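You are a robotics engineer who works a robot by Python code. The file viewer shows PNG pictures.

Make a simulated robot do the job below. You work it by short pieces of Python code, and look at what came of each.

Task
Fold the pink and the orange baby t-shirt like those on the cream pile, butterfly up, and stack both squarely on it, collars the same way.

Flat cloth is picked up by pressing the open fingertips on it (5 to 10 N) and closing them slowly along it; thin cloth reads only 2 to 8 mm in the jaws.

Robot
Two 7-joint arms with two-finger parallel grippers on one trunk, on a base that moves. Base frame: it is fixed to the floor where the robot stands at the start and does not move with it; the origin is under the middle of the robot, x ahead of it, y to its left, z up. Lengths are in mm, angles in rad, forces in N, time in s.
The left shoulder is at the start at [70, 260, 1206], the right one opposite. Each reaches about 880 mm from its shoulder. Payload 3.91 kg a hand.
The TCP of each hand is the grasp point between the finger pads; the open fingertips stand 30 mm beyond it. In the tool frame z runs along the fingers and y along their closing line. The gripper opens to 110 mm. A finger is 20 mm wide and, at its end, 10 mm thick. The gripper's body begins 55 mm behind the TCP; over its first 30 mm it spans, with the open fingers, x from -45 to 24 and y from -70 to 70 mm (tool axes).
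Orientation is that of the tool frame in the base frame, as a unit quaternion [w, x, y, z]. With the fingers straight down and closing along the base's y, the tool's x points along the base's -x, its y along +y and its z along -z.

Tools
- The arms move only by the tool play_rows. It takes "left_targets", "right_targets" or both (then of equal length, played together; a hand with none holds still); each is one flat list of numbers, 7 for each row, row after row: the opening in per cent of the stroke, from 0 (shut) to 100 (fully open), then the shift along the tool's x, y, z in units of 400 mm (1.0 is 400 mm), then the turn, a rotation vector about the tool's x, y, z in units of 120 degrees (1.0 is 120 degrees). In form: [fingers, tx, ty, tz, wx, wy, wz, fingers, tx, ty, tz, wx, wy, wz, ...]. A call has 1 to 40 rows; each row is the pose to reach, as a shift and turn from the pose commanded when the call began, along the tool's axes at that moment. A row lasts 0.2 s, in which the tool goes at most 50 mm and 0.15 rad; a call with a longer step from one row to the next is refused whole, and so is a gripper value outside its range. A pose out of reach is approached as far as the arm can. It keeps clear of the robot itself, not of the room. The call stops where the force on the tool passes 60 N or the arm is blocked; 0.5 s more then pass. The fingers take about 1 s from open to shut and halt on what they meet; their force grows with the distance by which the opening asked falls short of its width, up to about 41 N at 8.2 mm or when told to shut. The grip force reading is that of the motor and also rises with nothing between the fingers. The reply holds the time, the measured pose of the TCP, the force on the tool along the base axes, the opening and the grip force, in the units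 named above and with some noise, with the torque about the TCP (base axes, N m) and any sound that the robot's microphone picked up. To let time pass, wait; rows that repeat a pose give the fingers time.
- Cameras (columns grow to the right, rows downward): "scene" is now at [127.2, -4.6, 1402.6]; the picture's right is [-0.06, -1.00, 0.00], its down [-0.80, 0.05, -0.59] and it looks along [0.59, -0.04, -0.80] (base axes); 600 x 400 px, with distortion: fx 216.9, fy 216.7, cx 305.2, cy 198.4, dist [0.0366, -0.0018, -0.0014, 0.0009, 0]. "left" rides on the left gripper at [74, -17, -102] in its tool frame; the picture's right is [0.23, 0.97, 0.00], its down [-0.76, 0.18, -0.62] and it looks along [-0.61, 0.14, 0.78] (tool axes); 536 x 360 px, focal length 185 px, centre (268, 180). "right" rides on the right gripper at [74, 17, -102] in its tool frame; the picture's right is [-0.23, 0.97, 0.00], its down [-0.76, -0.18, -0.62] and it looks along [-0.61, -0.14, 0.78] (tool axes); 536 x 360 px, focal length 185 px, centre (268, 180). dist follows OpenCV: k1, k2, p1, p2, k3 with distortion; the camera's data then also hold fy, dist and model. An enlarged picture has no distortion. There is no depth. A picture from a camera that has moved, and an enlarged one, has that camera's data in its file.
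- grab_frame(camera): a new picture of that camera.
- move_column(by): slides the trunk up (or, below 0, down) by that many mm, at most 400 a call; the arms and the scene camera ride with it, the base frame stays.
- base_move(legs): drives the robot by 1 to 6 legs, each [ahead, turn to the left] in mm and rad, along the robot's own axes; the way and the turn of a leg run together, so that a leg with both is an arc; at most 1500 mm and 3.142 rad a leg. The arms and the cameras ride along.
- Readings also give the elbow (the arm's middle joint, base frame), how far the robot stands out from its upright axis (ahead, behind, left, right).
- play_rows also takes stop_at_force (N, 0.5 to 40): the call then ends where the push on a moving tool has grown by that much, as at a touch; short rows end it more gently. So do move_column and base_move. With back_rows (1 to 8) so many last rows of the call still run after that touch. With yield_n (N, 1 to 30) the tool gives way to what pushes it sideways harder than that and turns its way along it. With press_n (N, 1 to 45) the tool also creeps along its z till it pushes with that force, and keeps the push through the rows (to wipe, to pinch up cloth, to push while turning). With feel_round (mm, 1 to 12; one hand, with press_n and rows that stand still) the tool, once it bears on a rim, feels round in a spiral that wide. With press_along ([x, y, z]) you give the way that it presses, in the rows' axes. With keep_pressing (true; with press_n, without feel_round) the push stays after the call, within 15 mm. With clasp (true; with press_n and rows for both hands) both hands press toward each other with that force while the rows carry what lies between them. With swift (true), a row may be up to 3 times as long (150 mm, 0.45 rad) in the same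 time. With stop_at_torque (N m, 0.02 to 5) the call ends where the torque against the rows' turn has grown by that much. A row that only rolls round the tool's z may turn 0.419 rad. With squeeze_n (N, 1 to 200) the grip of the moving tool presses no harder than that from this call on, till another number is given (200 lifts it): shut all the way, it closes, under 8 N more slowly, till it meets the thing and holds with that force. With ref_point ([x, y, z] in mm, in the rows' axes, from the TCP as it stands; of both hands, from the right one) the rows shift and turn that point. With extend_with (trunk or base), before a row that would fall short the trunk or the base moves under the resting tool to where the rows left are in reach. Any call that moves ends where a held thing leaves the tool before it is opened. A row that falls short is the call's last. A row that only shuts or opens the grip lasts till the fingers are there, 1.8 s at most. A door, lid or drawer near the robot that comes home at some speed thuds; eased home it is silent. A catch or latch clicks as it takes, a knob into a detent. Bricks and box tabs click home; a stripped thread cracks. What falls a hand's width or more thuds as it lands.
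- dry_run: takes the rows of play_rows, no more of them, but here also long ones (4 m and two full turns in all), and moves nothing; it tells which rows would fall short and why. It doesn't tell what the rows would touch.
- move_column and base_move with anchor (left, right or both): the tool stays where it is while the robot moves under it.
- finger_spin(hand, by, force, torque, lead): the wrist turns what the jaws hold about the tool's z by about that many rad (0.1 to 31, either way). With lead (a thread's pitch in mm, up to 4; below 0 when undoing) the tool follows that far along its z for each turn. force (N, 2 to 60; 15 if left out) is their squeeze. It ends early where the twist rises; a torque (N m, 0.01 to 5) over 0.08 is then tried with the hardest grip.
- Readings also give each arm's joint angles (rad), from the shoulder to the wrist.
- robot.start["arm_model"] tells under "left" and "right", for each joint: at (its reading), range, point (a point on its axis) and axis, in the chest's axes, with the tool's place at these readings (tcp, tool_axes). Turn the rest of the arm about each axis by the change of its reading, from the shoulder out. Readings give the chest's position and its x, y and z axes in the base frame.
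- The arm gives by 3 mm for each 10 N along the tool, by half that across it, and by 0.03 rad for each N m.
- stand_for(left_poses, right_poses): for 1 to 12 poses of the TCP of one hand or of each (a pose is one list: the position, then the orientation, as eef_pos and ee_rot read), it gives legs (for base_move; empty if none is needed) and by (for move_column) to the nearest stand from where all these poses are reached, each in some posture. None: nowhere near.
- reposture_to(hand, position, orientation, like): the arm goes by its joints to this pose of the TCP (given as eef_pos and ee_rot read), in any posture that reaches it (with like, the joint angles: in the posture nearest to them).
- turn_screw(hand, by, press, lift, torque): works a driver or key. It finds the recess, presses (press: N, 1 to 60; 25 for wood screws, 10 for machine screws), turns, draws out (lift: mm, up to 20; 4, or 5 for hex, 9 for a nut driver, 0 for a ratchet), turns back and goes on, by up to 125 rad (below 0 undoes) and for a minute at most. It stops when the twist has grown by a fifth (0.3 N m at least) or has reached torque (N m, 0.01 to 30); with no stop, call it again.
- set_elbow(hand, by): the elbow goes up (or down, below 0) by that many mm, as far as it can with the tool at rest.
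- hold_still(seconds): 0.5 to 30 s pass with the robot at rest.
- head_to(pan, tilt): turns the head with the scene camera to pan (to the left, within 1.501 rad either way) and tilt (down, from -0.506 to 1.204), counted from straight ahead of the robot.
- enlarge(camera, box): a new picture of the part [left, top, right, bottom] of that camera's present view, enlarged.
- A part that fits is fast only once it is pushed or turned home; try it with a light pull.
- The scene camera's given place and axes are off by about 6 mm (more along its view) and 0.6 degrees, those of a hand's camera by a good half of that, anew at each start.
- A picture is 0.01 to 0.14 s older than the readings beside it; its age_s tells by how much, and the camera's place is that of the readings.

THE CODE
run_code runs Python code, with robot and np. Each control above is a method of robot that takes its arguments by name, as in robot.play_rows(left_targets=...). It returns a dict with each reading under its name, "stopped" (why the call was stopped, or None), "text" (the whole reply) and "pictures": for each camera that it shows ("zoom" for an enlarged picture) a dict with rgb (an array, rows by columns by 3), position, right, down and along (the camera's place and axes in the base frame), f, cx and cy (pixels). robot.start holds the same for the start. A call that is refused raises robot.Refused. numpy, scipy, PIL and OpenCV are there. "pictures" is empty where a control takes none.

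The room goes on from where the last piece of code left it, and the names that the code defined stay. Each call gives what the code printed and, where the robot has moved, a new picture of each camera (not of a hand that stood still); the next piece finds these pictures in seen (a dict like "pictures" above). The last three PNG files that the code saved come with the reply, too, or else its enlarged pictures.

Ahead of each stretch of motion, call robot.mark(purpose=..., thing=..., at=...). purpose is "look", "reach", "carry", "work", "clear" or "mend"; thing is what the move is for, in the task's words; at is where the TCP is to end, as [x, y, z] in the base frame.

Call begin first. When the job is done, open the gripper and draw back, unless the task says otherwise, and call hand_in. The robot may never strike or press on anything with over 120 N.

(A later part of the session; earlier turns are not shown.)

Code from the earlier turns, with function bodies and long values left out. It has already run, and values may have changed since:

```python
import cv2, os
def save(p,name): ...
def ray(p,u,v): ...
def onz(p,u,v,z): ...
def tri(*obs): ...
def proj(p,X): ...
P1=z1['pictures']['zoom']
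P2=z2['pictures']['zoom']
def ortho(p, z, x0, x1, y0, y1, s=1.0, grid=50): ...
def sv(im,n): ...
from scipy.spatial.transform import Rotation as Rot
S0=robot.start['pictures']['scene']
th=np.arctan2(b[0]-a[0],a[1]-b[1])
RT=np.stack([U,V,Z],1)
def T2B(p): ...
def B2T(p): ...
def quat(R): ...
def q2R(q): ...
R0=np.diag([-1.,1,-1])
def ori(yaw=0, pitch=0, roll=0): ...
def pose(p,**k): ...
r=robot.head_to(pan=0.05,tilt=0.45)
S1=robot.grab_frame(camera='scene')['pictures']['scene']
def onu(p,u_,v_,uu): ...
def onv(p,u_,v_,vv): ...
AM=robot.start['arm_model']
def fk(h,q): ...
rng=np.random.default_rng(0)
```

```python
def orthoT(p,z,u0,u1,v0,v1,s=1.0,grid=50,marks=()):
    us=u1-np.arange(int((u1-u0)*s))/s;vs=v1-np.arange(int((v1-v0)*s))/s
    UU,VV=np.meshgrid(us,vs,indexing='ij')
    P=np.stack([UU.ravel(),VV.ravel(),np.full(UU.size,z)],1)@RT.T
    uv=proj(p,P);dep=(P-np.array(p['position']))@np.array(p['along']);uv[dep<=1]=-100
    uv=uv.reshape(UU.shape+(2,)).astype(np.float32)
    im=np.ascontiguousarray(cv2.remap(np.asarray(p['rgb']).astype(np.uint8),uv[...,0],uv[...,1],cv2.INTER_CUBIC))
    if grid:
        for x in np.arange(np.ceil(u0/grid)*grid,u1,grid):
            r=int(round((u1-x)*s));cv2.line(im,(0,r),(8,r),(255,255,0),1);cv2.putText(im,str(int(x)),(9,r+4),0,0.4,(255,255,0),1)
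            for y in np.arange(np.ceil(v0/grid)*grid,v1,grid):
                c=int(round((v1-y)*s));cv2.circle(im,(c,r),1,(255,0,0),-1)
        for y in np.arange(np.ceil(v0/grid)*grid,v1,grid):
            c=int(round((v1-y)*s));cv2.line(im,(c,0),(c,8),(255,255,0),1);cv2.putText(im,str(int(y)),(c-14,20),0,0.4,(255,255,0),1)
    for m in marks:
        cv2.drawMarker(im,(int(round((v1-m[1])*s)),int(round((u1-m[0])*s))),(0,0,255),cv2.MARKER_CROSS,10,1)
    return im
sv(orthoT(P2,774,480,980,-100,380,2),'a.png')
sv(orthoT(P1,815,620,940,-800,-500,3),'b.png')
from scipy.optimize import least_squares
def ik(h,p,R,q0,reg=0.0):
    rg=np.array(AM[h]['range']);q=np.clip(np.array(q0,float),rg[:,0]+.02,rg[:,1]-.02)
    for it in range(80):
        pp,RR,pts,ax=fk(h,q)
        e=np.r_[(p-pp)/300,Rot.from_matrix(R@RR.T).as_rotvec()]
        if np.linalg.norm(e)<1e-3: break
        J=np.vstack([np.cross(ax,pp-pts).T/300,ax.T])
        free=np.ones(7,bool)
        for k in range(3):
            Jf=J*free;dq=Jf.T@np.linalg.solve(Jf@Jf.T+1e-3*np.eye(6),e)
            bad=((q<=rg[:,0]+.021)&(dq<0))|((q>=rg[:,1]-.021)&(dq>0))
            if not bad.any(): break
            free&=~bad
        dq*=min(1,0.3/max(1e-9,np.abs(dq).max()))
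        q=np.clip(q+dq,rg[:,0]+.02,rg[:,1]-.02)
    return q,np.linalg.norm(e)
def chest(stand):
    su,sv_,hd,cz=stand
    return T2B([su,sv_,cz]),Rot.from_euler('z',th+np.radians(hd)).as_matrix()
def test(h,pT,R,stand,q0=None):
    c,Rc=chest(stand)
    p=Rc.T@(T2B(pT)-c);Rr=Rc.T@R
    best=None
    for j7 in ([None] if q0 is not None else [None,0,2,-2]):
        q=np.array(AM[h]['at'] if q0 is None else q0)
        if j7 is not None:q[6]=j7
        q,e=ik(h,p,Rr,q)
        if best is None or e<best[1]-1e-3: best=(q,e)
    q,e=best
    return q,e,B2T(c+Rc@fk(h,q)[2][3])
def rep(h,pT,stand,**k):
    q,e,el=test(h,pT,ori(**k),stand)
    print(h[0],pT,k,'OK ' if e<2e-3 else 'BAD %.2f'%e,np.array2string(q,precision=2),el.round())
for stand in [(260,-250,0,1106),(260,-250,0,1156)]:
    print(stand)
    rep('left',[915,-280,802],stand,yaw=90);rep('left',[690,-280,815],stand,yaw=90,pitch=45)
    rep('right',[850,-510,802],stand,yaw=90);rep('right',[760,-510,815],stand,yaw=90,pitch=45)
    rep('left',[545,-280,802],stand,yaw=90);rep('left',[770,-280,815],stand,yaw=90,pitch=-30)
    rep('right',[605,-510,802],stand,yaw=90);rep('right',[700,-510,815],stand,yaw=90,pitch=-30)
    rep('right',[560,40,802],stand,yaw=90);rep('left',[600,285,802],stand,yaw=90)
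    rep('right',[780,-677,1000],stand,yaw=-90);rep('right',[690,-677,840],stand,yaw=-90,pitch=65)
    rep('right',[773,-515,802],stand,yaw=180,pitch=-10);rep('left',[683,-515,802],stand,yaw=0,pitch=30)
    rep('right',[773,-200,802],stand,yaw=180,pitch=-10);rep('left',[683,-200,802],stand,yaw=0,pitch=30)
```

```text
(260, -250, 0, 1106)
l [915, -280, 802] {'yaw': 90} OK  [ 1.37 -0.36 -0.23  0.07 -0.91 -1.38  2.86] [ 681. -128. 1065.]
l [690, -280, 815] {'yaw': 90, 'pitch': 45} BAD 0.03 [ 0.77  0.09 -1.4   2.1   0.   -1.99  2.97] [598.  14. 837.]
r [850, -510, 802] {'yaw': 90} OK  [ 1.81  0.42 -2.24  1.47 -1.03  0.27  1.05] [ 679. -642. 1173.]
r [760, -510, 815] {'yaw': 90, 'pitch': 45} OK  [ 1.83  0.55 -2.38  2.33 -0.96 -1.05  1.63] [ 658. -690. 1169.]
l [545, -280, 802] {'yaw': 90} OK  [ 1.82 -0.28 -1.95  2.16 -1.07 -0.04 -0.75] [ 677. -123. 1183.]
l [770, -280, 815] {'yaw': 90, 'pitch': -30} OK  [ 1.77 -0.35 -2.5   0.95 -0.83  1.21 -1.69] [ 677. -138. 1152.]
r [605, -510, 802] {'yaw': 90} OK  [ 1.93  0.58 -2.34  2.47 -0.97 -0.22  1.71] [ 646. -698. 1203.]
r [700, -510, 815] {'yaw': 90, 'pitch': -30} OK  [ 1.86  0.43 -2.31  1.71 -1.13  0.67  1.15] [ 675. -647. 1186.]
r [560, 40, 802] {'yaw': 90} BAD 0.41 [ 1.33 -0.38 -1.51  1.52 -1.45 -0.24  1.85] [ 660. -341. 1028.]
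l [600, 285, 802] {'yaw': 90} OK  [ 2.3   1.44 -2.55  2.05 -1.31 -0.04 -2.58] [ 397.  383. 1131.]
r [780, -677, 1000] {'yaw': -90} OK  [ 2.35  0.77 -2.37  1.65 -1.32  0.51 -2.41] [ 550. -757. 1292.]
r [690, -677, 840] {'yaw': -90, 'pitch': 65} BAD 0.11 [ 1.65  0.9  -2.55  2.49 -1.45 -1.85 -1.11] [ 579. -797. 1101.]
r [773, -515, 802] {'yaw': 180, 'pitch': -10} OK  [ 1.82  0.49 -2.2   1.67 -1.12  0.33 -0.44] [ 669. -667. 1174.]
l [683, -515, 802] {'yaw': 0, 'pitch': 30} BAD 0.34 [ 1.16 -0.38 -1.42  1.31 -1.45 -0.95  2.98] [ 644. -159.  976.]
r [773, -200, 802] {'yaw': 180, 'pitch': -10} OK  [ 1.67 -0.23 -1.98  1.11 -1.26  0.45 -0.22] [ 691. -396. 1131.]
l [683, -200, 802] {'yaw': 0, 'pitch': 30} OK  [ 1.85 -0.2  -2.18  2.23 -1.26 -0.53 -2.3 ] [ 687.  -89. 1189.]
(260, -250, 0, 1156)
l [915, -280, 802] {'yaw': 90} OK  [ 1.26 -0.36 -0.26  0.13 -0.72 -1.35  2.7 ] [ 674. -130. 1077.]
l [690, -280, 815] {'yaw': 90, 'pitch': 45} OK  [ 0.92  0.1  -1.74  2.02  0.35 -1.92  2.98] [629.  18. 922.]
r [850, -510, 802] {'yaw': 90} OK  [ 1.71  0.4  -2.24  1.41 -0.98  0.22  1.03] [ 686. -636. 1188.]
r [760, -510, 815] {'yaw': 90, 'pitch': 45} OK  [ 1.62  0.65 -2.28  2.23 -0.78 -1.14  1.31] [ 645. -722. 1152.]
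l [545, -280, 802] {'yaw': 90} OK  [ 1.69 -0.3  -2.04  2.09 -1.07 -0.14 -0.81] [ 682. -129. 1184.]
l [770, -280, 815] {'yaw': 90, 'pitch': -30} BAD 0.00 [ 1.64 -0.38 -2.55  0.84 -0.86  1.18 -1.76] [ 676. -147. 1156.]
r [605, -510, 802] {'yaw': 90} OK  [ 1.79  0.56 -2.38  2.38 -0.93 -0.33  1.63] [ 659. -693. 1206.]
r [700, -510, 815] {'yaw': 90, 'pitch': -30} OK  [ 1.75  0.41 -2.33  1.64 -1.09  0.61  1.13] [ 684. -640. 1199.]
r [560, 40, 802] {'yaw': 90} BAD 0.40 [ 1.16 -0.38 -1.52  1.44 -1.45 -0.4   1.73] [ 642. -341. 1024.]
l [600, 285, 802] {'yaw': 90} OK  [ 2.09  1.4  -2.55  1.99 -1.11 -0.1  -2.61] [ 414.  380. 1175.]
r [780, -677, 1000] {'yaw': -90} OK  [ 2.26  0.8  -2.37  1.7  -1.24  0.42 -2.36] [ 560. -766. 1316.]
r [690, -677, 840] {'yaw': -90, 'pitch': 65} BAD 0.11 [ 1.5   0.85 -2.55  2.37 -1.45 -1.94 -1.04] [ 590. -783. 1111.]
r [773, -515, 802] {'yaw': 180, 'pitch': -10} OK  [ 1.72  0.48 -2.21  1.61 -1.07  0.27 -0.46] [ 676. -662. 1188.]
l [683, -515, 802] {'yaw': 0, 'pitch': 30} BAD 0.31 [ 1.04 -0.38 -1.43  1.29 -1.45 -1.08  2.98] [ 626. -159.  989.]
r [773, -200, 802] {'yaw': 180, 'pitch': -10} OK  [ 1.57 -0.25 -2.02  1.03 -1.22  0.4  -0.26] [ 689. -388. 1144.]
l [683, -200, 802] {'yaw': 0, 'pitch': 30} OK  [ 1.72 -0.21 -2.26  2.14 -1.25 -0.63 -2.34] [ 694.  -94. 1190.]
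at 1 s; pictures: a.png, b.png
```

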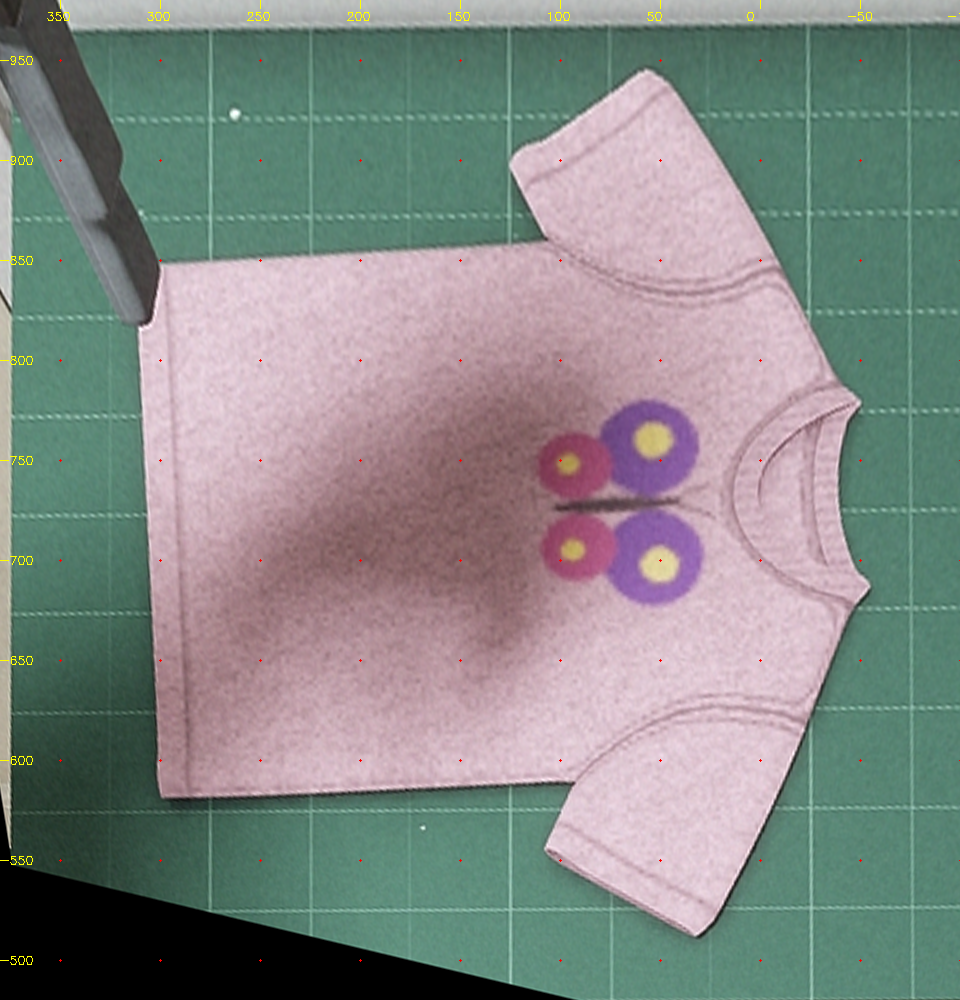

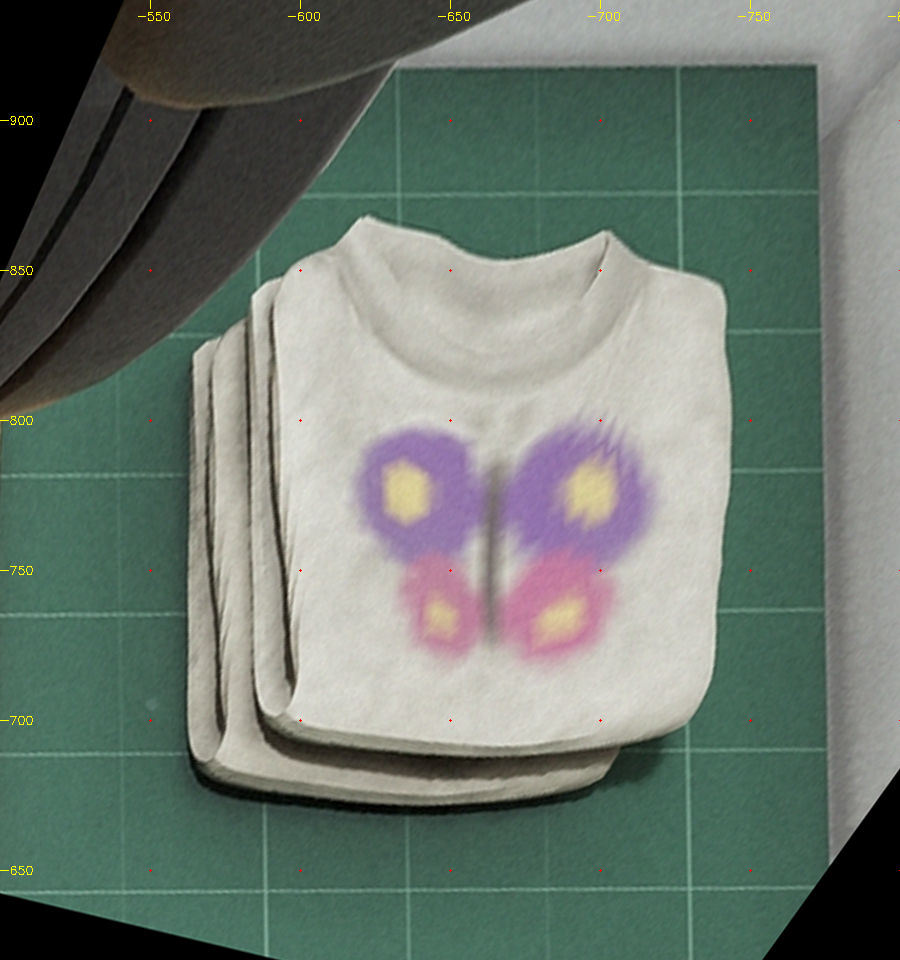

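```python
import time
_M={h:(np.array(AM[h]['point']),np.array(AM[h]['axis'])/np.linalg.norm(AM[h]['axis'],axis=1)[:,None],np.array(AM[h]['at']),np.array(AM[h]['tcp']),np.array(AM[h]['tool_axes']).T,np.array(AM[h]['range'])) for h in AM}
def rodr(a,t):
    K=np.array([[0,-a[2],a[1]],[a[2],0,-a[0]],[-a[1],a[0],0]])
    return np.eye(3)+np.sin(t)[:,None,None]*K+(1-np.cos(t))[:,None,None]*(K@K)
def fkb(h,Q):
    P,A,at,tcp,TA,rg=_M[h];n=len(Q);R=np.tile(np.eye(3),(n,1,1));t=np.zeros((n,3));pts=np.zeros((n,7,3));axs=np.zeros((n,7,3))
    for i in range(7):
        pts[:,i]=R@P[i]+t;axs[:,i]=R@A[i]
        Ri=rodr(A[i],Q[:,i]-at[i]);t=t+np.einsum('nij,nj->ni',R,P[i]-Ri@P[i]);R=R@Ri
    return R@tcp+t,R@TA,pts,axs
def ikb(h,p,R,Q=None,iters=60):
    rg=_M[h][5].copy();rg[3,0]=0.25;rg[6]=[-50,50];n=len(p)
    if Q is None:Q=np.tile([1.8,0.3,-2.0,1.7,-1.0,0.1,0],(n,1)).astype(float)
    for it in range(iters):
        pp,RR,pts,ax=fkb(h,Q)
        e=np.c_[(p-pp)/300,Rot.from_matrix(R@RR.transpose(0,2,1)).as_rotvec()]
        J=np.concatenate([np.cross(ax,pp[:,None]-pts)/300,ax],2).transpose(0,2,1)
        Jp=J.transpose(0,2,1)@np.linalg.inv(J@J.transpose(0,2,1)+2e-3*np.eye(6))
        g=np.exp(np.clip(-(Q-rg[:,0])/.15,-20,3))-np.exp(np.clip(-(rg[:,1]-Q)/.15,-20,3))
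        g=np.clip(g*0.3,-.2,.2)*(it<iters-6)
        dq=np.einsum('nij,nj->ni',Jp,e)+g-np.einsum('nij,nj->ni',Jp@J,g)
        dq*=np.minimum(1,0.4/np.maximum(1e-9,np.abs(dq).max(1)))[:,None]
        Q=Q+dq
    Q[:,6]=(Q[:,6]+np.pi)%(2*np.pi)-np.pi
    pp,RR,pts,ax=fkb(h,Q);err=np.linalg.norm(p-pp,axis=1)
    m=np.minimum(Q-rg[:,0],rg[:,1]-Q)[:,:6].min(1);m=np.where(err>4,np.minimum(m,-err/100),m)
    return Q,m,pts
def evalst(stands,tasks):
    M=np.zeros((len(stands),len(tasks)));QQ=np.zeros((len(stands),len(tasks),7));EL=np.zeros((len(stands),len(tasks),7,3))
    cs=[chest(s) for s in stands];C=np.array([c[0] for c in cs]);RC=np.array([c[1] for c in cs])
    for j,(h,pT,k) in enumerate(tasks):
        p=np.einsum('nji,nj->ni',RC,T2B(pT)-C);R=RC.transpose(0,2,1)@ori(**k)
        Q,m,pts=ikb(h,p,R);M[:,j]=m;QQ[:,j]=Q;EL[:,j]=(np.einsum('nij,nkj->nki',RC,pts)+C[:,None])@RT
    return M,QQ,EL
side=[('left',[915,-280,802],dict(yaw=90)),('left',[690,-280,815],dict(yaw=90,pitch=30)),('right',[850,-510,802],dict(yaw=90)),('right',[760,-510,815],dict(yaw=90,pitch=30)),
('left',[540,-280,802],dict(yaw=90)),('left',[770,-280,815],dict(yaw=90,pitch=-20)),('right',[605,-510,802],dict(yaw=90)),('right',[700,-510,815],dict(yaw=90,pitch=-20))]
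halfA=[('right',[783,-510,802],dict(yaw=180,pitch=-10)),('left',[673,-510,802],dict(yaw=0,pitch=15)),('right',[783,-210,815],dict(yaw=180,pitch=-10)),('left',[673,-210,815],dict(yaw=0,pitch=15))]
halfB=[('left',[783,-510,802],dict(yaw=180,pitch=-10)),('right',[673,-510,802],dict(yaw=0,pitch=15)),('left',[783,-210,815],dict(yaw=180,pitch=-10)),('right',[673,-210,815],dict(yaw=0,pitch=15))]
pile=[('right',[820,-675,1020],dict(yaw=-90,pitch=10)),('right',[710,-675,850],dict(yaw=-90,pitch=50))]
stands=[(u_,v_,hd,z_) for u_ in (220,260,300) for v_ in (-100,-180,-260,-340) for hd in (-40,-30,-20,-10,0,10) for z_ in (1106,1206)]
t0=time.time()
Ms,_,_=evalst(stands,side);Ma,_,_=evalst(stands,halfA);Mb,_,_=evalst(stands,halfB);Mp,_,Ep=evalst(stands,pile);print(time.time()-t0)
np.set_printoptions(precision=2,suppress=True,linewidth=200)
for nm,M in (('side',Ms),('A',Ma),('B',Mb),('pile',Mp),('all',np.c_[Ms,np.maximum(Ma.min(1),Mb.min(1))])):
    print(nm)
    for i in np.argsort(-M.min(1))[:8]: print(stands[i],M[i],'| side %.2f A %.2f B %.2f pile %.2f'%(Ms[i].min(),Ma[i].min(),Mb[i].min(),Mp[i].min()),Ep[i,:,3,1].min().round())
```

```text
1.044384479522705
side
(260, -260, -10, 1206) [0.28 0.16 0.4  0.53 0.24 0.41 0.39 0.36] | side 0.16 A -0.25 B -0.60 pile 0.36 -883.0
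(260, -260, -10, 1106) [0.35 0.15 0.38 0.45 0.17 0.41 0.21 0.35] | side 0.15 A -0.18 B -0.24 pile 0.22 -892.0
(260, -340, -10, 1206) [0.4  0.16 0.33 0.44 0.15 0.41 0.41 0.38] | side 0.15 A -0.69 B -0.19 pile 0.31 -933.0
(220, -340, -10, 1206) [0.26 0.23 0.15 0.48 0.24 0.37 0.42 0.34] | side 0.15 A -0.79 B -0.24 pile 0.38 -920.0
(260, -180, -20, 1106) [0.36 0.13 0.3  0.53 0.21 0.43 0.4  0.28] | side 0.13 A -0.24 B -0.48 pile 0.27 -817.0
(260, -180, -20, 1206) [0.38 0.13 0.13 0.66 0.21 0.43 0.42 0.29] | side 0.13 A -0.30 B -0.60 pile 0.36 -808.0
(300, -340, 0, 1206) [0.3  0.12 0.42 0.32 0.2  0.4  0.17 0.41] | side 0.12 A -0.17 B -0.29 pile 0.01 -845.0
(260, -260, -20, 1206) [0.41 0.15 0.11 0.56 0.22 0.44 0.42 0.32] | side 0.11 A -0.72 B -0.13 pile 0.39 -871.0
A
(260, -340, 0, 1106) [ 0.39 -0.14 -0.14  0.2 ] | side 0.09 A -0.14 B -0.28 pile -0.02 -920.0
(300, -340, 0, 1206) [ 0.41 -0.17 -0.12  0.25] | side 0.12 A -0.17 B -0.29 pile 0.01 -845.0
(300, -340, 0, 1106) [ 0.4  -0.17 -0.05  0.07] | side -0.04 A -0.17 B -0.21 pile -0.12 -922.0
(260, -260, -10, 1106) [ 0.36 -0.17 -0.18  0.18] | side 0.15 A -0.18 B -0.24 pile 0.22 -892.0
(220, -340, 0, 1106) [ 0.36 -0.12 -0.2   0.34] | side -0.21 A -0.20 B -0.48 pile 0.11 -922.0
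(300, -260, -10, 1206) [ 0.39 -0.21 -0.13  0.25] | side 0.04 A -0.21 B -0.27 pile 0.29 -891.0
(300, -260, -10, 1106) [ 0.38 -0.21 -0.07  0.07] | side 0.05 A -0.21 B -0.22 pile 0.11 -901.0
(260, -340, 0, 1206) [ 0.4  -0.13 -0.21  0.36] | side 0.09 A -0.21 B -0.47 pile -0.44 -826.0
B
(300, -100, -40, 1106) [ 0.1   0.49  0.42 -0.01] | side -0.62 A -0.46 B -0.01 pile -0.45 -709.0
(300, -180, -30, 1206) [ 0.02  0.48  0.44 -0.07] | side -0.02 A -0.46 B -0.07 pile 0.39 -799.0
(260, -180, -30, 1106) [ 0.05  0.47  0.4  -0.08] | side -0.31 A -0.47 B -0.08 pile -0.05 -798.0
(300, -180, -30, 1106) [ 0.1   0.47  0.42 -0.08] | side 0.10 A -0.40 B -0.08 pile 0.28 -809.0
(260, -260, -20, 1206) [-0.04  0.45  0.42 -0.13] | side 0.11 A -0.72 B -0.13 pile 0.39 -871.0
(260, -100, -40, 1106) [-0.14  0.48  0.4  -0.03] | side -0.67 A -0.69 B -0.14 pile -0.41 -696.0
(260, -260, -20, 1106) [ 0.05  0.45  0.4  -0.14] | side 0.03 A -0.43 B -0.14 pile 0.33 -879.0
(220, -260, -20, 1106) [-0.04  0.45  0.38 -0.14] | side -0.18 A -0.65 B -0.14 pile 0.25 -866.0
pile
(300, -260, -30, 1206) [0.42 0.55] | side -0.08 A -0.82 B -0.28 pile 0.42 -864.0
(260, -340, -20, 1206) [0.42 0.44] | side -0.05 A -0.83 B -0.35 pile 0.42 -919.0
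(300, -260, -20, 1206) [0.4  0.41] | side 0.07 A -0.43 B -0.15 pile 0.40 -882.0
(300, -340, -30, 1206) [0.4  0.47] | side -0.37 A -1.03 B -0.49 pile 0.40 -914.0
(220, -340, -20, 1206) [0.39 0.57] | side -0.70 A -0.92 B -0.38 pile 0.39 -903.0
(260, -260, -20, 1206) [0.39 0.52] | side 0.11 A -0.72 B -0.13 pile 0.39 -871.0
(300, -180, -30, 1206) [0.39 0.6 ] | side -0.02 A -0.46 B -0.07 pile 0.39 -799.0
(220, -340, -10, 1206) [0.38 0.42] | side 0.15 A -0.79 B -0.24 pile 0.38 -920.0
all
(300, -180, -30, 1206) [ 0.43  0.09 -0.02  0.65  0.2   0.49  0.42  0.28 -0.07] | side -0.02 A -0.46 B -0.07 pile 0.39 -799.0
(300, -180, -30, 1106) [ 0.39  0.1   0.12  0.54  0.11  0.48  0.43  0.29 -0.08] | side 0.10 A -0.40 B -0.08 pile 0.28 -809.0
(260, -260, -20, 1206) [ 0.41  0.15  0.11  0.56  0.22  0.44  0.42  0.32 -0.13] | side 0.11 A -0.72 B -0.13 pile 0.39 -871.0
(260, -260, -20, 1106) [ 0.38  0.15  0.2   0.49  0.03  0.43  0.38  0.33 -0.14] | side 0.03 A -0.43 B -0.14 pile 0.33 -879.0
(260, -340, 0, 1106) [ 0.23  0.23  0.39  0.32  0.09  0.37  0.09  0.4  -0.14] | side 0.09 A -0.14 B -0.28 pile -0.02 -920.0
(300, -260, -20, 1206) [ 0.43  0.07  0.3   0.52  0.17  0.46  0.4   0.35 -0.15] | side 0.07 A -0.43 B -0.15 pile 0.40 -882.0
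(300, -260, -20, 1106) [ 0.39  0.06  0.34  0.47 -0.03  0.46  0.23  0.37 -0.16] | side -0.03 A -0.36 B -0.16 pile 0.24 -891.0
(300, -340, 0, 1206) [ 0.3   0.12  0.42  0.32  0.2   0.4   0.17  0.41 -0.17] | side 0.12 A -0.17 B -0.29 pile 0.01 -845.0
at 1 s; pictures: none, as the robot has not moved
```

```python
ZT=772
def tipz(z,pitch): return z+30*np.cos(np.radians(pitch))
def wp(h,u_,v_,zt,pitch,yaw): return (h,[u_-30*np.sin(np.radians(pitch)),v_,tipz(zt,pitch)],dict(yaw=yaw,pitch=pitch))
grasp=[wp('right',555,60,772,0,-90),wp('left',612,280,772,0,-90)]
res=[]
stands=[(u_,v_,hd,z_) for u_,v_ in ((0,0),(60,0),(120,0),(120,60),(180,60)) for hd in (-10,0,10,20) for z_ in (1056,1131,1206,1281)]
Mg,_,_=evalst(stands,grasp)
def bestp(u_,zR,zL,ps):
    out=[]
    for p in ps:
        M,_,_=evalst(stands,[wp('right',u_,45,zR,p,-90),wp('left',u_,265,zL,p,-90)]);out.append(M.min(1))
    out=np.array(out);return out.max(0),np.array(ps)[out.argmax(0)]
Mh,ph=bestp(460,1160,1094,[0,15,30,45,60])
Mh2,ph2=bestp(520,1160,1094,[0,15,30,45,60])
Ml,pl=bestp(820,840,800,[20,35,50,60])
for i in np.argsort(-np.minimum(np.minimum(Mh,Ml),Mg.min(1)))[:20]:
    print(stands[i],Mg[i],'hang %.2f %d  hang520 %.2f %d lay %.2f %d'%(Mh[i],ph[i],Mh2[i],ph2[i],Ml[i],pl[i]))
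```

```text
(60, 0, 10, 1206) [0.38 0.42] hang 0.40 0  hang520 0.41 15 lay 0.48 60
(0, 0, 10, 1206) [0.36 0.39] hang 0.41 15  hang520 0.41 15 lay 0.37 60
(60, 0, 10, 1281) [0.36 0.45] hang 0.35 0  hang520 0.40 0 lay 0.44 60
(60, 0, 20, 1206) [0.43 0.35] hang 0.44 0  hang520 0.42 0 lay 0.42 60
(0, 0, 10, 1131) [0.37 0.36] hang 0.34 0  hang520 0.37 15 lay 0.46 60
(60, 0, 10, 1131) [0.39 0.4 ] hang 0.33 0  hang520 0.34 0 lay 0.48 60
(120, 60, 10, 1131) [0.44 0.42] hang 0.31 0  hang520 0.30 0 lay 0.41 35
(120, 0, 20, 1131) [0.44 0.41] hang 0.31 0  hang520 0.30 0 lay 0.36 35
(120, 0, 20, 1206) [0.42 0.42] hang 0.31 0  hang520 0.44 0 lay 0.39 35
(120, 0, 10, 1131) [0.37 0.41] hang 0.30 0  hang520 0.33 0 lay 0.39 35
(60, 0, 20, 1131) [0.43 0.38] hang 0.30 0  hang520 0.32 0 lay 0.38 50
(120, 60, 20, 1131) [0.37 0.4 ] hang 0.29 0  hang520 0.26 0 lay 0.33 35
(0, 0, 10, 1056) [0.38 0.34] hang 0.21 0  hang520 0.25 15 lay 0.46 60
(180, 60, 20, 1131) [0.21 0.43] hang 0.23 0  hang520 0.29 0 lay 0.31 35
(120, 60, 10, 1206) [0.42 0.43] hang 0.20 0  hang520 0.42 0 lay 0.55 60
(120, 0, 20, 1281) [0.43 0.43] hang 0.20 0  hang520 0.34 0 lay 0.50 60
(120, 0, 10, 1206) [0.36 0.43] hang 0.18 0  hang520 0.40 0 lay 0.48 60
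(60, 0, 0, 1131) [0.18 0.39] hang 0.27 0  hang520 0.27 15 lay 0.30 60
(60, 0, 10, 1056) [0.4  0.38] hang 0.17 0  hang520 0.21 0 lay 0.39 50
(120, 60, 0, 1131) [0.33 0.4 ] hang 0.17 0  hang520 0.33 0 lay 0.43 60
at 1 s; pictures: none, as the robot has not moved
```

```python
from scipy.interpolate import PchipInterpolator
LAST={}
def upd(r):
    for k,v in r.items():
        if k not in('pictures','text'): LAST[k]=v
    return r
def meas(h):
    return np.array(LAST[h+'_eef_pos'],float),q2R(LAST[h+'_ee_rot'])
def tip(h):
    p,R=meas(h);return B2T(p+30*R[:,2])
def state(h,yaw_ref=0):
    p,R=meas(h);M=RT.T@R@R0.T
    a=Rot.from_matrix(M).as_euler('XYZ',degrees=True)
    yaw=a[2]+360*np.round((yaw_ref-a[2])/360)
    return np.r_[tip(h),yaw,-a[1],a[0],LAST[h+'_opening']]
def s2pose(s):
    R=ori(yaw=s[3],pitch=s[4],roll=s[5]);return T2B(s[:3])-30*R[:,2],R
def dens(W,vmax=40,wmax=0.13,ease=True,nmin=1):
    # W: {hand: array of waypoints [u,v,z(tip),yaw,pitch,roll,open]} first = present state
    hs=list(W);W={h:np.array(W[h],float) for h in hs};n=len(W[hs[0]])
    c=np.zeros(n-1)
    for h in hs:
        for i in range(n-1):
            (p0,Ra),(p1,Rb)=s2pose(W[h][i]),s2pose(W[h][i+1])
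            c[i]=max(c[i],np.linalg.norm(p1-p0)/vmax,np.radians(np.linalg.norm(W[h][i+1,3:6]-W[h][i,3:6]))/wmax,0.2)
    t=np.r_[0,np.cumsum(c)];F={h:PchipInterpolator(t,W[h]) for h in hs}
    tt=np.linspace(0,t[-1],400);cost=np.zeros(399)
    for h in hs:
        S=F[h](tt);PP=[s2pose(s) for s in S];P=np.array([a for a,b in PP]);RR=Rot.from_matrix(np.array([b for a,b in PP]))
        cost=np.maximum(cost,np.maximum(np.linalg.norm(np.diff(P,axis=0),axis=1)/vmax,(RR[:-1].inv()*RR[1:]).magnitude()/wmax))
    C=np.r_[0,np.cumsum(cost+1e-6)];N=max(nmin,int(np.ceil(C[-1]+(1.5 if ease else 0))))
    w=np.ones(N)
    if ease and N>=3:
        w[0]=w[-1]=0.45
        if N>=5: w[1]=w[-2]=0.8
    ts=np.interp(np.cumsum(w)/w.sum()*C[-1],C,tt)
    return {h:F[h](ts) for h in hs}
def rows(h,S):
    p0,Rc=meas(h);out=[];prev=np.zeros(3)
    for s in S:
        p,R=s2pose(s);rv=Rot.from_matrix(Rc.T@R).as_rotvec();n=np.linalg.norm(rv)
        if n>1e-6:
            alt=rv/n*(n-2*np.pi)
            if np.linalg.norm(alt-prev)<np.linalg.norm(rv-prev): rv=alt
        prev=rv
        out+=[float(np.clip(s[6]/1.1,0,100))]+list(Rc.T@(p-p0)/400)+list(rv/np.radians(120))
    return [float(x) for x in out]
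YAW={'left':0,'right':0}
def st(h): return state(h,YAW[h])
def brief(r):
    print('t',r.get('clock'),'stopped:',r.get('stopped'))
    for h in('left','right'):
        print(h[0],st(h).round(1),'F',r.get(h+'_force'),'grip',r.get(h+'_gripper_force'),'elbow',B2T(LAST[h+'_elbow']).round(),'q',LAST[h+'_joint angles'])
    known=('clock','left_','right_','trunk','robot x','stands','chest','head')
    for l in r['text'].split('\n'):
        if not l.startswith(known): print('  >',l)
def play(D,**kw):
    r=upd(robot.play_rows(**{h+'_targets':rows(h,D[h]) for h in D},**kw))
    for h in D: YAW[h]=D[h][-1][3]
    brief(r);return r
def dry(D):
    r=robot.dry_run(**{h+'_targets':rows(h,D[h]) for h in D});print(len(list(D.values())[0]),'rows:',r['text']);return r
def path(vmax=40,wmax=0.13,ease=True,nmin=1,**W): return dens({h:[st(h)]+list(W[h]) for h in W},vmax,wmax,ease,nmin)
def mark(p,thing,s): robot.mark(purpose=p,thing=thing,at=[float(x) for x in s2pose(np.r_[s,np.zeros(7)][:7])[0]])
def basepose():
    x,y,hd=LAST['robot x, y, heading'];return np.r_[B2T([x,y,0])[:2],np.degrees(hd-th)]
mark('reach','pink t-shirt',[555,60,772])
r=upd(robot.base_move(legs=[[60,0.38]]));brief(r)
r=upd(robot.head_to(pan=-0.05,tilt=0.92));print(basepose())
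```

```text
t 3.3 stopped: None
l [ 513.   443.1 1011.2   11.9   -0.1   -0.1  110. ] F [0.1, 0.2, 0.1] grip 0.0 elbow [ 297.  538. 1356.] q [2.135, 0.677, -2.182, 1.738, -1.267, 0.386, 2.559]
r [ 446.3   -1.1 1023.    11.8   -0.1   -0.1  110. ] F [0.0, 0.3, 0.3] grip 0.1 elbow [ 489. -215. 1427.] q [2.227, 0.18, -1.95, 2.244, -0.977, 0.358, -2.663]
[60.05 -0.85 11.8 ]
at 5 s; pictures: scene, right, left
```

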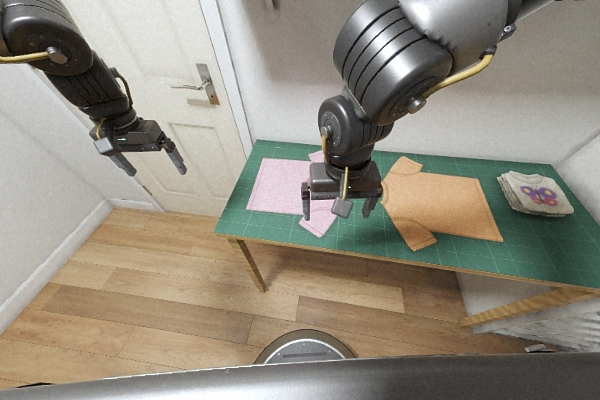

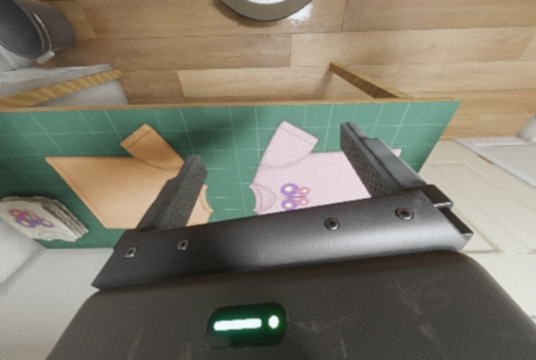

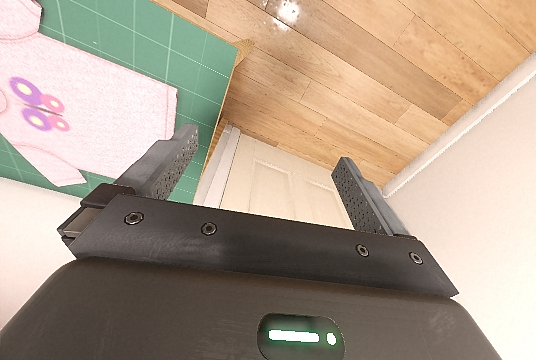

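```python
def zoomT(cam,ptsT,pad=6):
    p=robot.grab_frame(camera=cam)['pictures'][cam]
    uv=proj(p,np.array([T2B(q) for q in ptsT]));H,Wd=p['rgb'].shape[:2]
    box=[max(0,int(uv[:,0].min()-pad)),max(0,int(uv[:,1].min()-pad)),min(Wd,int(uv[:,0].max()+pad)),min(H,int(uv[:,1].max()+pad))]
    return robot.enlarge(camera=cam,box=box)['pictures']['zoom']
def look(cam,u0,u1,v0,v1,z=774,s=2,name='a.png',marks=(),grid=50):
    p=zoomT(cam,[[a,b,z] for a in(u0,u1) for b in(v0,v1)]);sv(orthoT(p,z,u0,u1,v0,v1,s,grid,marks),name);return p
Po=look('scene',480,980,-580,-140,name='a.png')
Pp=zoomT('scene',[[a,b,z] for a in(680,890) for b in(-580,-780) for z in(772,830)],2);save(Pp,'b.png')
sv(orthoT(seen['right'],774,460,800,-100,380,2),'c.png')
D=path(left=[[612,282,830,-88,0,0,36]],right=[[555,60,830,-88,0,0,36]])
dry(D)
```

```text
15 rows: every row is in reach
at 5 s; pictures: scene, a.png, b.png, c.png
```

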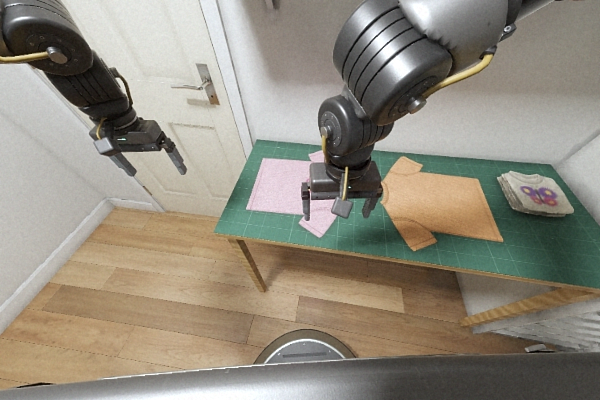

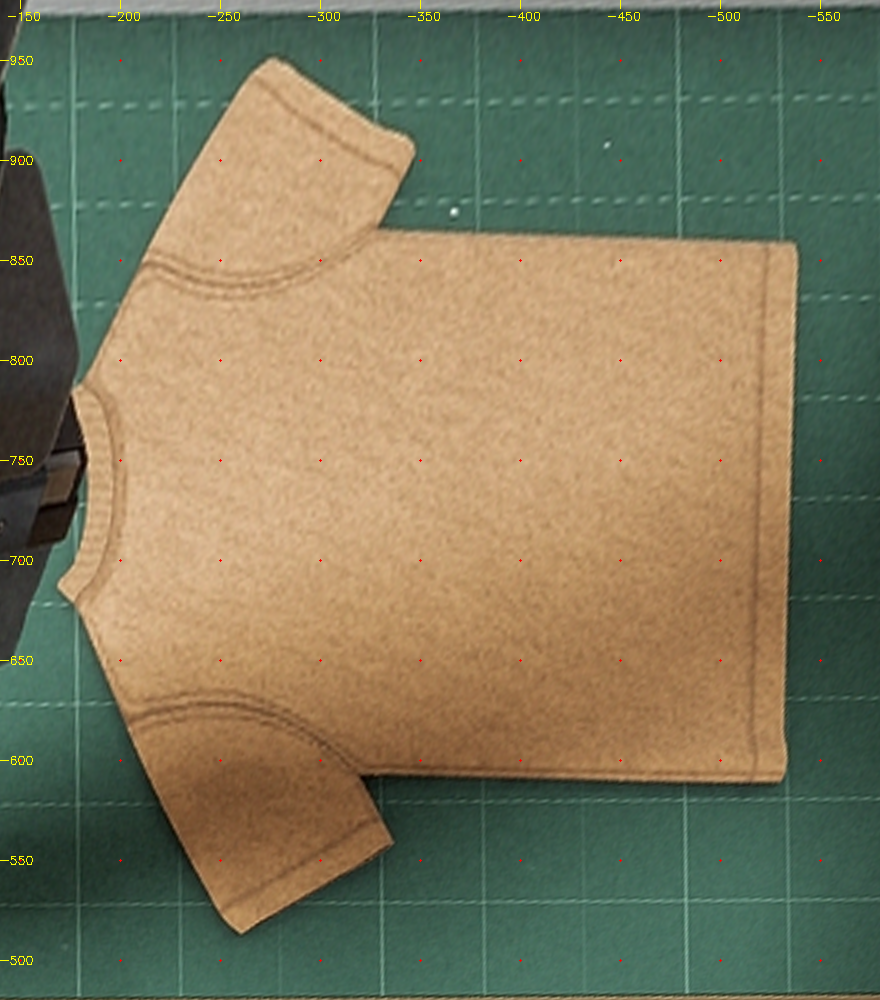

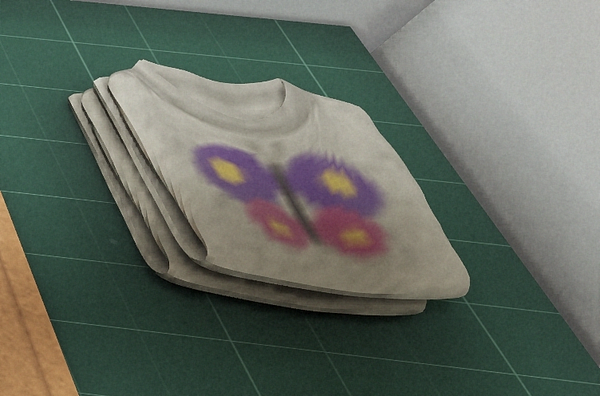

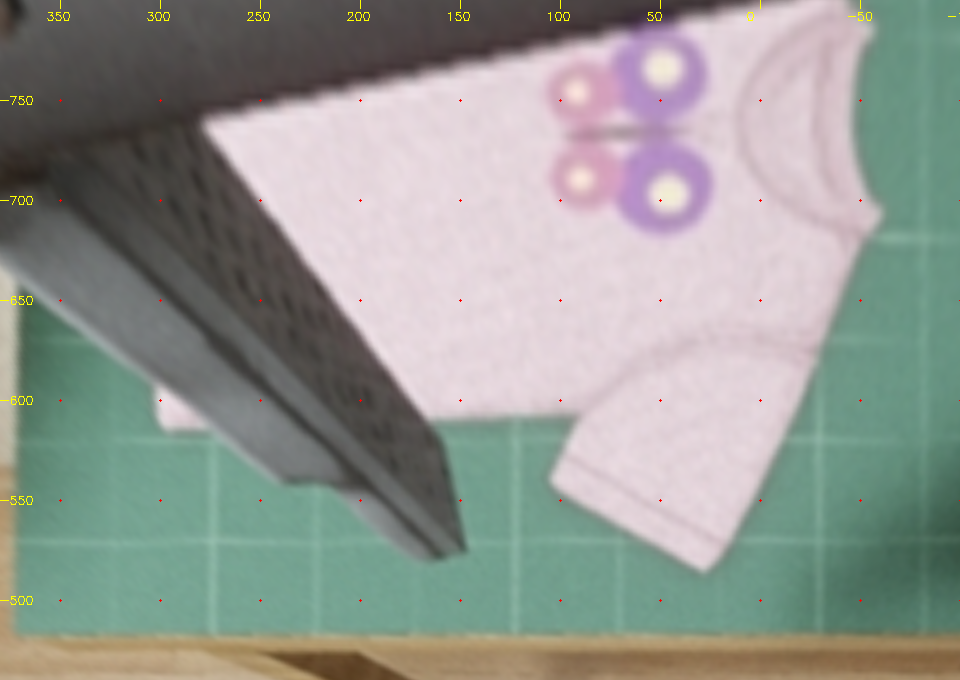

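```python
gL=[613,283,805,-88,0,0,36];gR=[561,60,805,-88,0,0,36]
D=path(left=[[605,295,865,-80,0,0,42],gL],right=[[552,55,865,-80,0,0,42],gR])
mark('reach','pink t-shirt',gR)
r=play(D)
sv(np.hstack([orthoT(r['pictures']['left'],774,520,700,210,370,3,marks=[gL]),orthoT(r['pictures']['right'],774,480,660,-20,140,3,marks=[gR])]),'a.png')
```

```text
t 8.3 stopped: None
l [613.  282.4 805.  -88.1  -0.2   0.   37. ] F [0.1, 0.3, 0.0] grip 0.1 elbow [ 434.  392. 1215.] q [1.642, 0.188, -2.194, 1.276, -1.0, 0.236, 0.96]
r [561.   59.4 804.4 -88.1  -0.1  -0.2  37.2] F [0.1, -0.1, 0.3] grip 0.1 elbow [ 547. -140. 1224.] q [1.662, 0.01, -2.145, 1.559, -1.004, 0.099, -1.417]
  > left joints allow a turn about the tool's z of: [4.189, -2.269]
  > right joints allow a turn about the tool's z of: [4.538, -1.745]
Traceback (most recent call last):
  File "code14", line 6, in <module>
    sv(np.hstack([orthoT(r['pictures']['left'],774,520,700,210,370,3,marks=[gL]),orthoT(r['pictures']['right'],774,480,660,-20,140,3,marks=[gR])]),'a.png')
                         ~~~~~~~~~~~~~^^^^^^^^
KeyError: 'left'
at 8 s; pictures: scene, right, left
```

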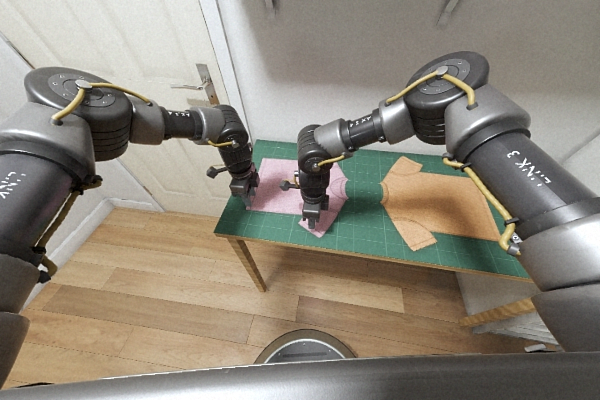

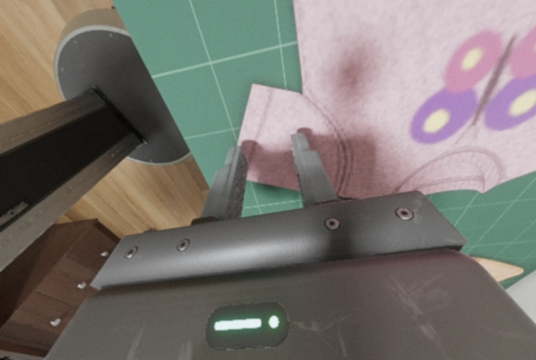

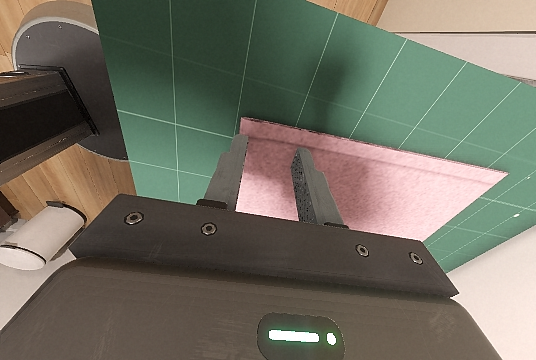

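```python
def G(c): return robot.grab_frame(camera=c)['pictures'][c]
def fingers(s,z=None):
    R=RT.T@ori(yaw=s[3]);out=[]
    for sg in(-1,1):
        for a in(-10,10):
            for b in (0,10): out.append(np.r_[s[:2],0]+R[:,0]*a+R[:,1]*sg*(s[6]/2+b))
    return out
pl,pr=seen['left'],seen['right']
sv(np.hstack([orthoT(pl,775,520,700,210,370,3,marks=fingers(gL)),orthoT(pr,775,480,660,-20,140,3,marks=fingers(gR))]),'a.png')
save(robot.enlarge(camera='left',box=[220,90,370,190])['pictures']['zoom'],'b.png')
bp=basepose()
def inrobot(P):
    d=B2T(P)-np.r_[bp[:2],0];a=np.radians(bp[2]);return np.array([d[0]*np.cos(a)+d[1]*np.sin(a),-d[0]*np.sin(a)+d[1]*np.cos(a),d[2]])
for a,b in [((66,67),(98,87)),((100,135),(146,140))]:
    X,e=tri((pl,*a),(pr,*b));print(inrobot(X),e,inrobot(onz(pl,*a,250)),inrobot(onz(pr,*b,250)))
```

```text
[-57.81 115.57 243.14] [3.7391940182404224, 3.7391940182403562] [-46.36 116.59 250.  ] [-56.76 115.65 250.  ]
[ -3.48 -86.42 309.79] [2.9611610570407185, 2.9611610570407167] [ -56.22 -117.18  250.  ] [-58.95 -96.98 250.  ]
at 8 s; pictures: a.png, b.png
```

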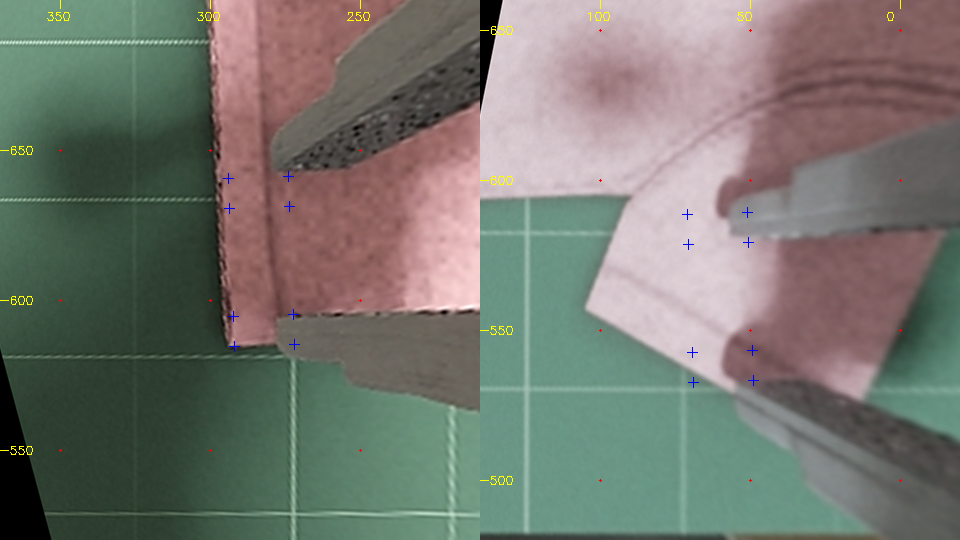

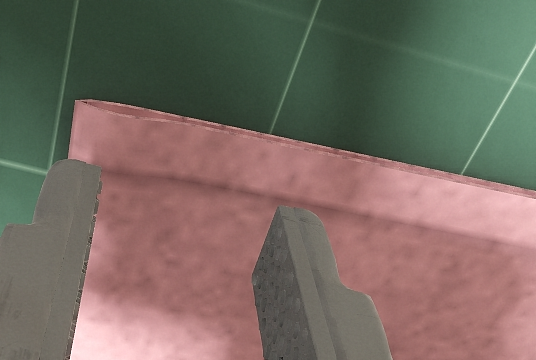

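```python
gL=[615,281,789,-88,0,0,36];gR=[561,60,789,-88,0,0,36]
mark('reach','pink t-shirt',gR)
r=play({'left':[gL],'right':[gR]})
def hold(h,ops): return [float(x) for o in ops for x in (o/1.1,0,0,0,0,0,0)]
r=upd(robot.play_rows(left_targets=hold('left',[36]*2),right_targets=hold('right',[36]*2),press_n=7));brief(r)
```

```text
t 9.2 stopped: None
l [614.9 281.3 788.9 -88.   -0.   -0.   37. ] F [-0.3, 0.2, 0.1] grip 0.0 elbow [ 436.  387. 1202.] q [1.609, 0.175, -2.201, 1.236, -0.984, 0.23, 0.946]
r [560.1  59.9 789.6 -87.7  -0.2   0.2  37.2] F [0.2, -0.1, 0.3] grip 0.1 elbow [ 548. -140. 1212.] q [1.632, 0.009, -2.157, 1.539, -0.983, 0.08, -1.44]
  > left joints allow a turn about the tool's z of: [4.189, -2.269]
  > right joints allow a turn about the tool's z of: [4.538, -1.745]
t 10.5 stopped: None
l [615.4 281.4 783.6 -88.    0.4   0.1  36. ] F [-0.3, 0.2, 0.3] grip 0.0 elbow [ 436.  388. 1199.] q [1.6, 0.176, -2.201, 1.236, -0.977, 0.215, 0.948]
r [560.8  59.8 784.5 -87.7  -0.2   0.2  36. ] F [0.4, 0.0, 0.2] grip 0.0 elbow [ 547. -139. 1208.] q [1.621, 0.007, -2.162, 1.532, -0.977, 0.073, -1.443]
  > left joints allow a turn about the tool's z of: [4.189, -2.269]
  > right joints allow a turn about the tool's z of: [4.538, -1.745]
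at 11 s; pictures: scene, right, left
```

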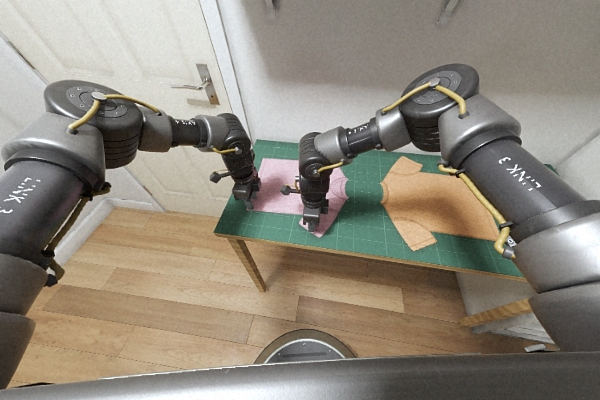

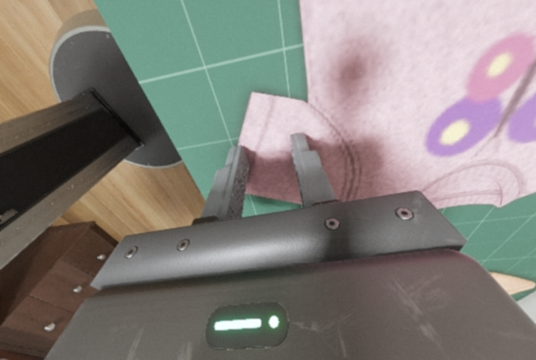

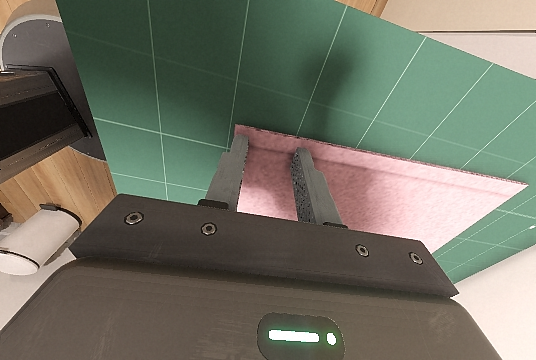

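```python
mark('work','pink t-shirt',gR)
r=upd(robot.play_rows(left_targets=hold('left',[36]*6),right_targets=hold('right',[36]*6),press_n=7));brief(r)
def closing(h,o0,inner,frac=1.0,step=4.5):
    # inner: table-frame direction of the finger that is to stand still
    p,R=meas(h);sg=np.sign(R[:,1]@T2B(inner));out=[]
    ops=list(np.arange(o0-step,3.9,-step))+[0,0]
    for o in ops: out+=[o/1.1,0,frac*sg*(o0-max(o,4))/2/400,0,0,0,0]
    return [float(x) for x in out]
if min(LAST['left_force'][2],LAST['right_force'][2])>4:
    r=upd(robot.play_rows(left_targets=closing('left',36,[1,0,0]),right_targets=closing('right',36,[1,0,0]),press_n=7));brief(r)
    save(robot.enlarge(camera='left',box=[190,80,370,200])['pictures']['zoom'],'a.png')
    save(robot.enlarge(camera='right',box=[190,80,370,200])['pictures']['zoom'],'b.png')
```

```text
t 11.9 stopped: None
l [615.3 281.4 782.2 -88.    0.5   0.1  35.8] F [-0.1, 0.6, 6.8] grip 0.1 elbow [ 436.  387. 1197.] q [1.595, 0.173, -2.203, 1.227, -0.976, 0.213, 0.942]
r [560.8  59.8 782.6 -87.7   0.    0.3  35.8] F [0.8, -0.6, 7.4] grip 0.1 elbow [ 547. -138. 1206.] q [1.616, 0.005, -2.164, 1.524, -0.976, 0.072, -1.449]
  > left joints allow a turn about the tool's z of: [4.189, -2.269]
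  > right joints allow a turn about the tool's z of: [4.538, -1.745]
t 18.8 stopped: None
l [629.4 281.8 782.6 -88.2   0.2   0.2   2.2] F [-1.1, 0.2, 4.6] grip 41.0 elbow [ 440.  373. 1192.] q [1.583, 0.136, -2.213, 1.127, -0.983, 0.269, 0.895]
r [575.2  61.2 782.5 -87.9  -0.1  -0.1   2.4] F [-1.3, -2.1, 8.9] grip 10.4 elbow [ 547. -135. 1205.] q [1.614, -0.003, -2.173, 1.457, -0.976, 0.11, -1.492]
  > left joints allow a turn about the tool's z of: [4.014, -2.443]
  > right joints allow a turn about the tool's z of: [4.712, -1.745]
at 19 s; pictures: scene, right, left, a.png, b.png
```

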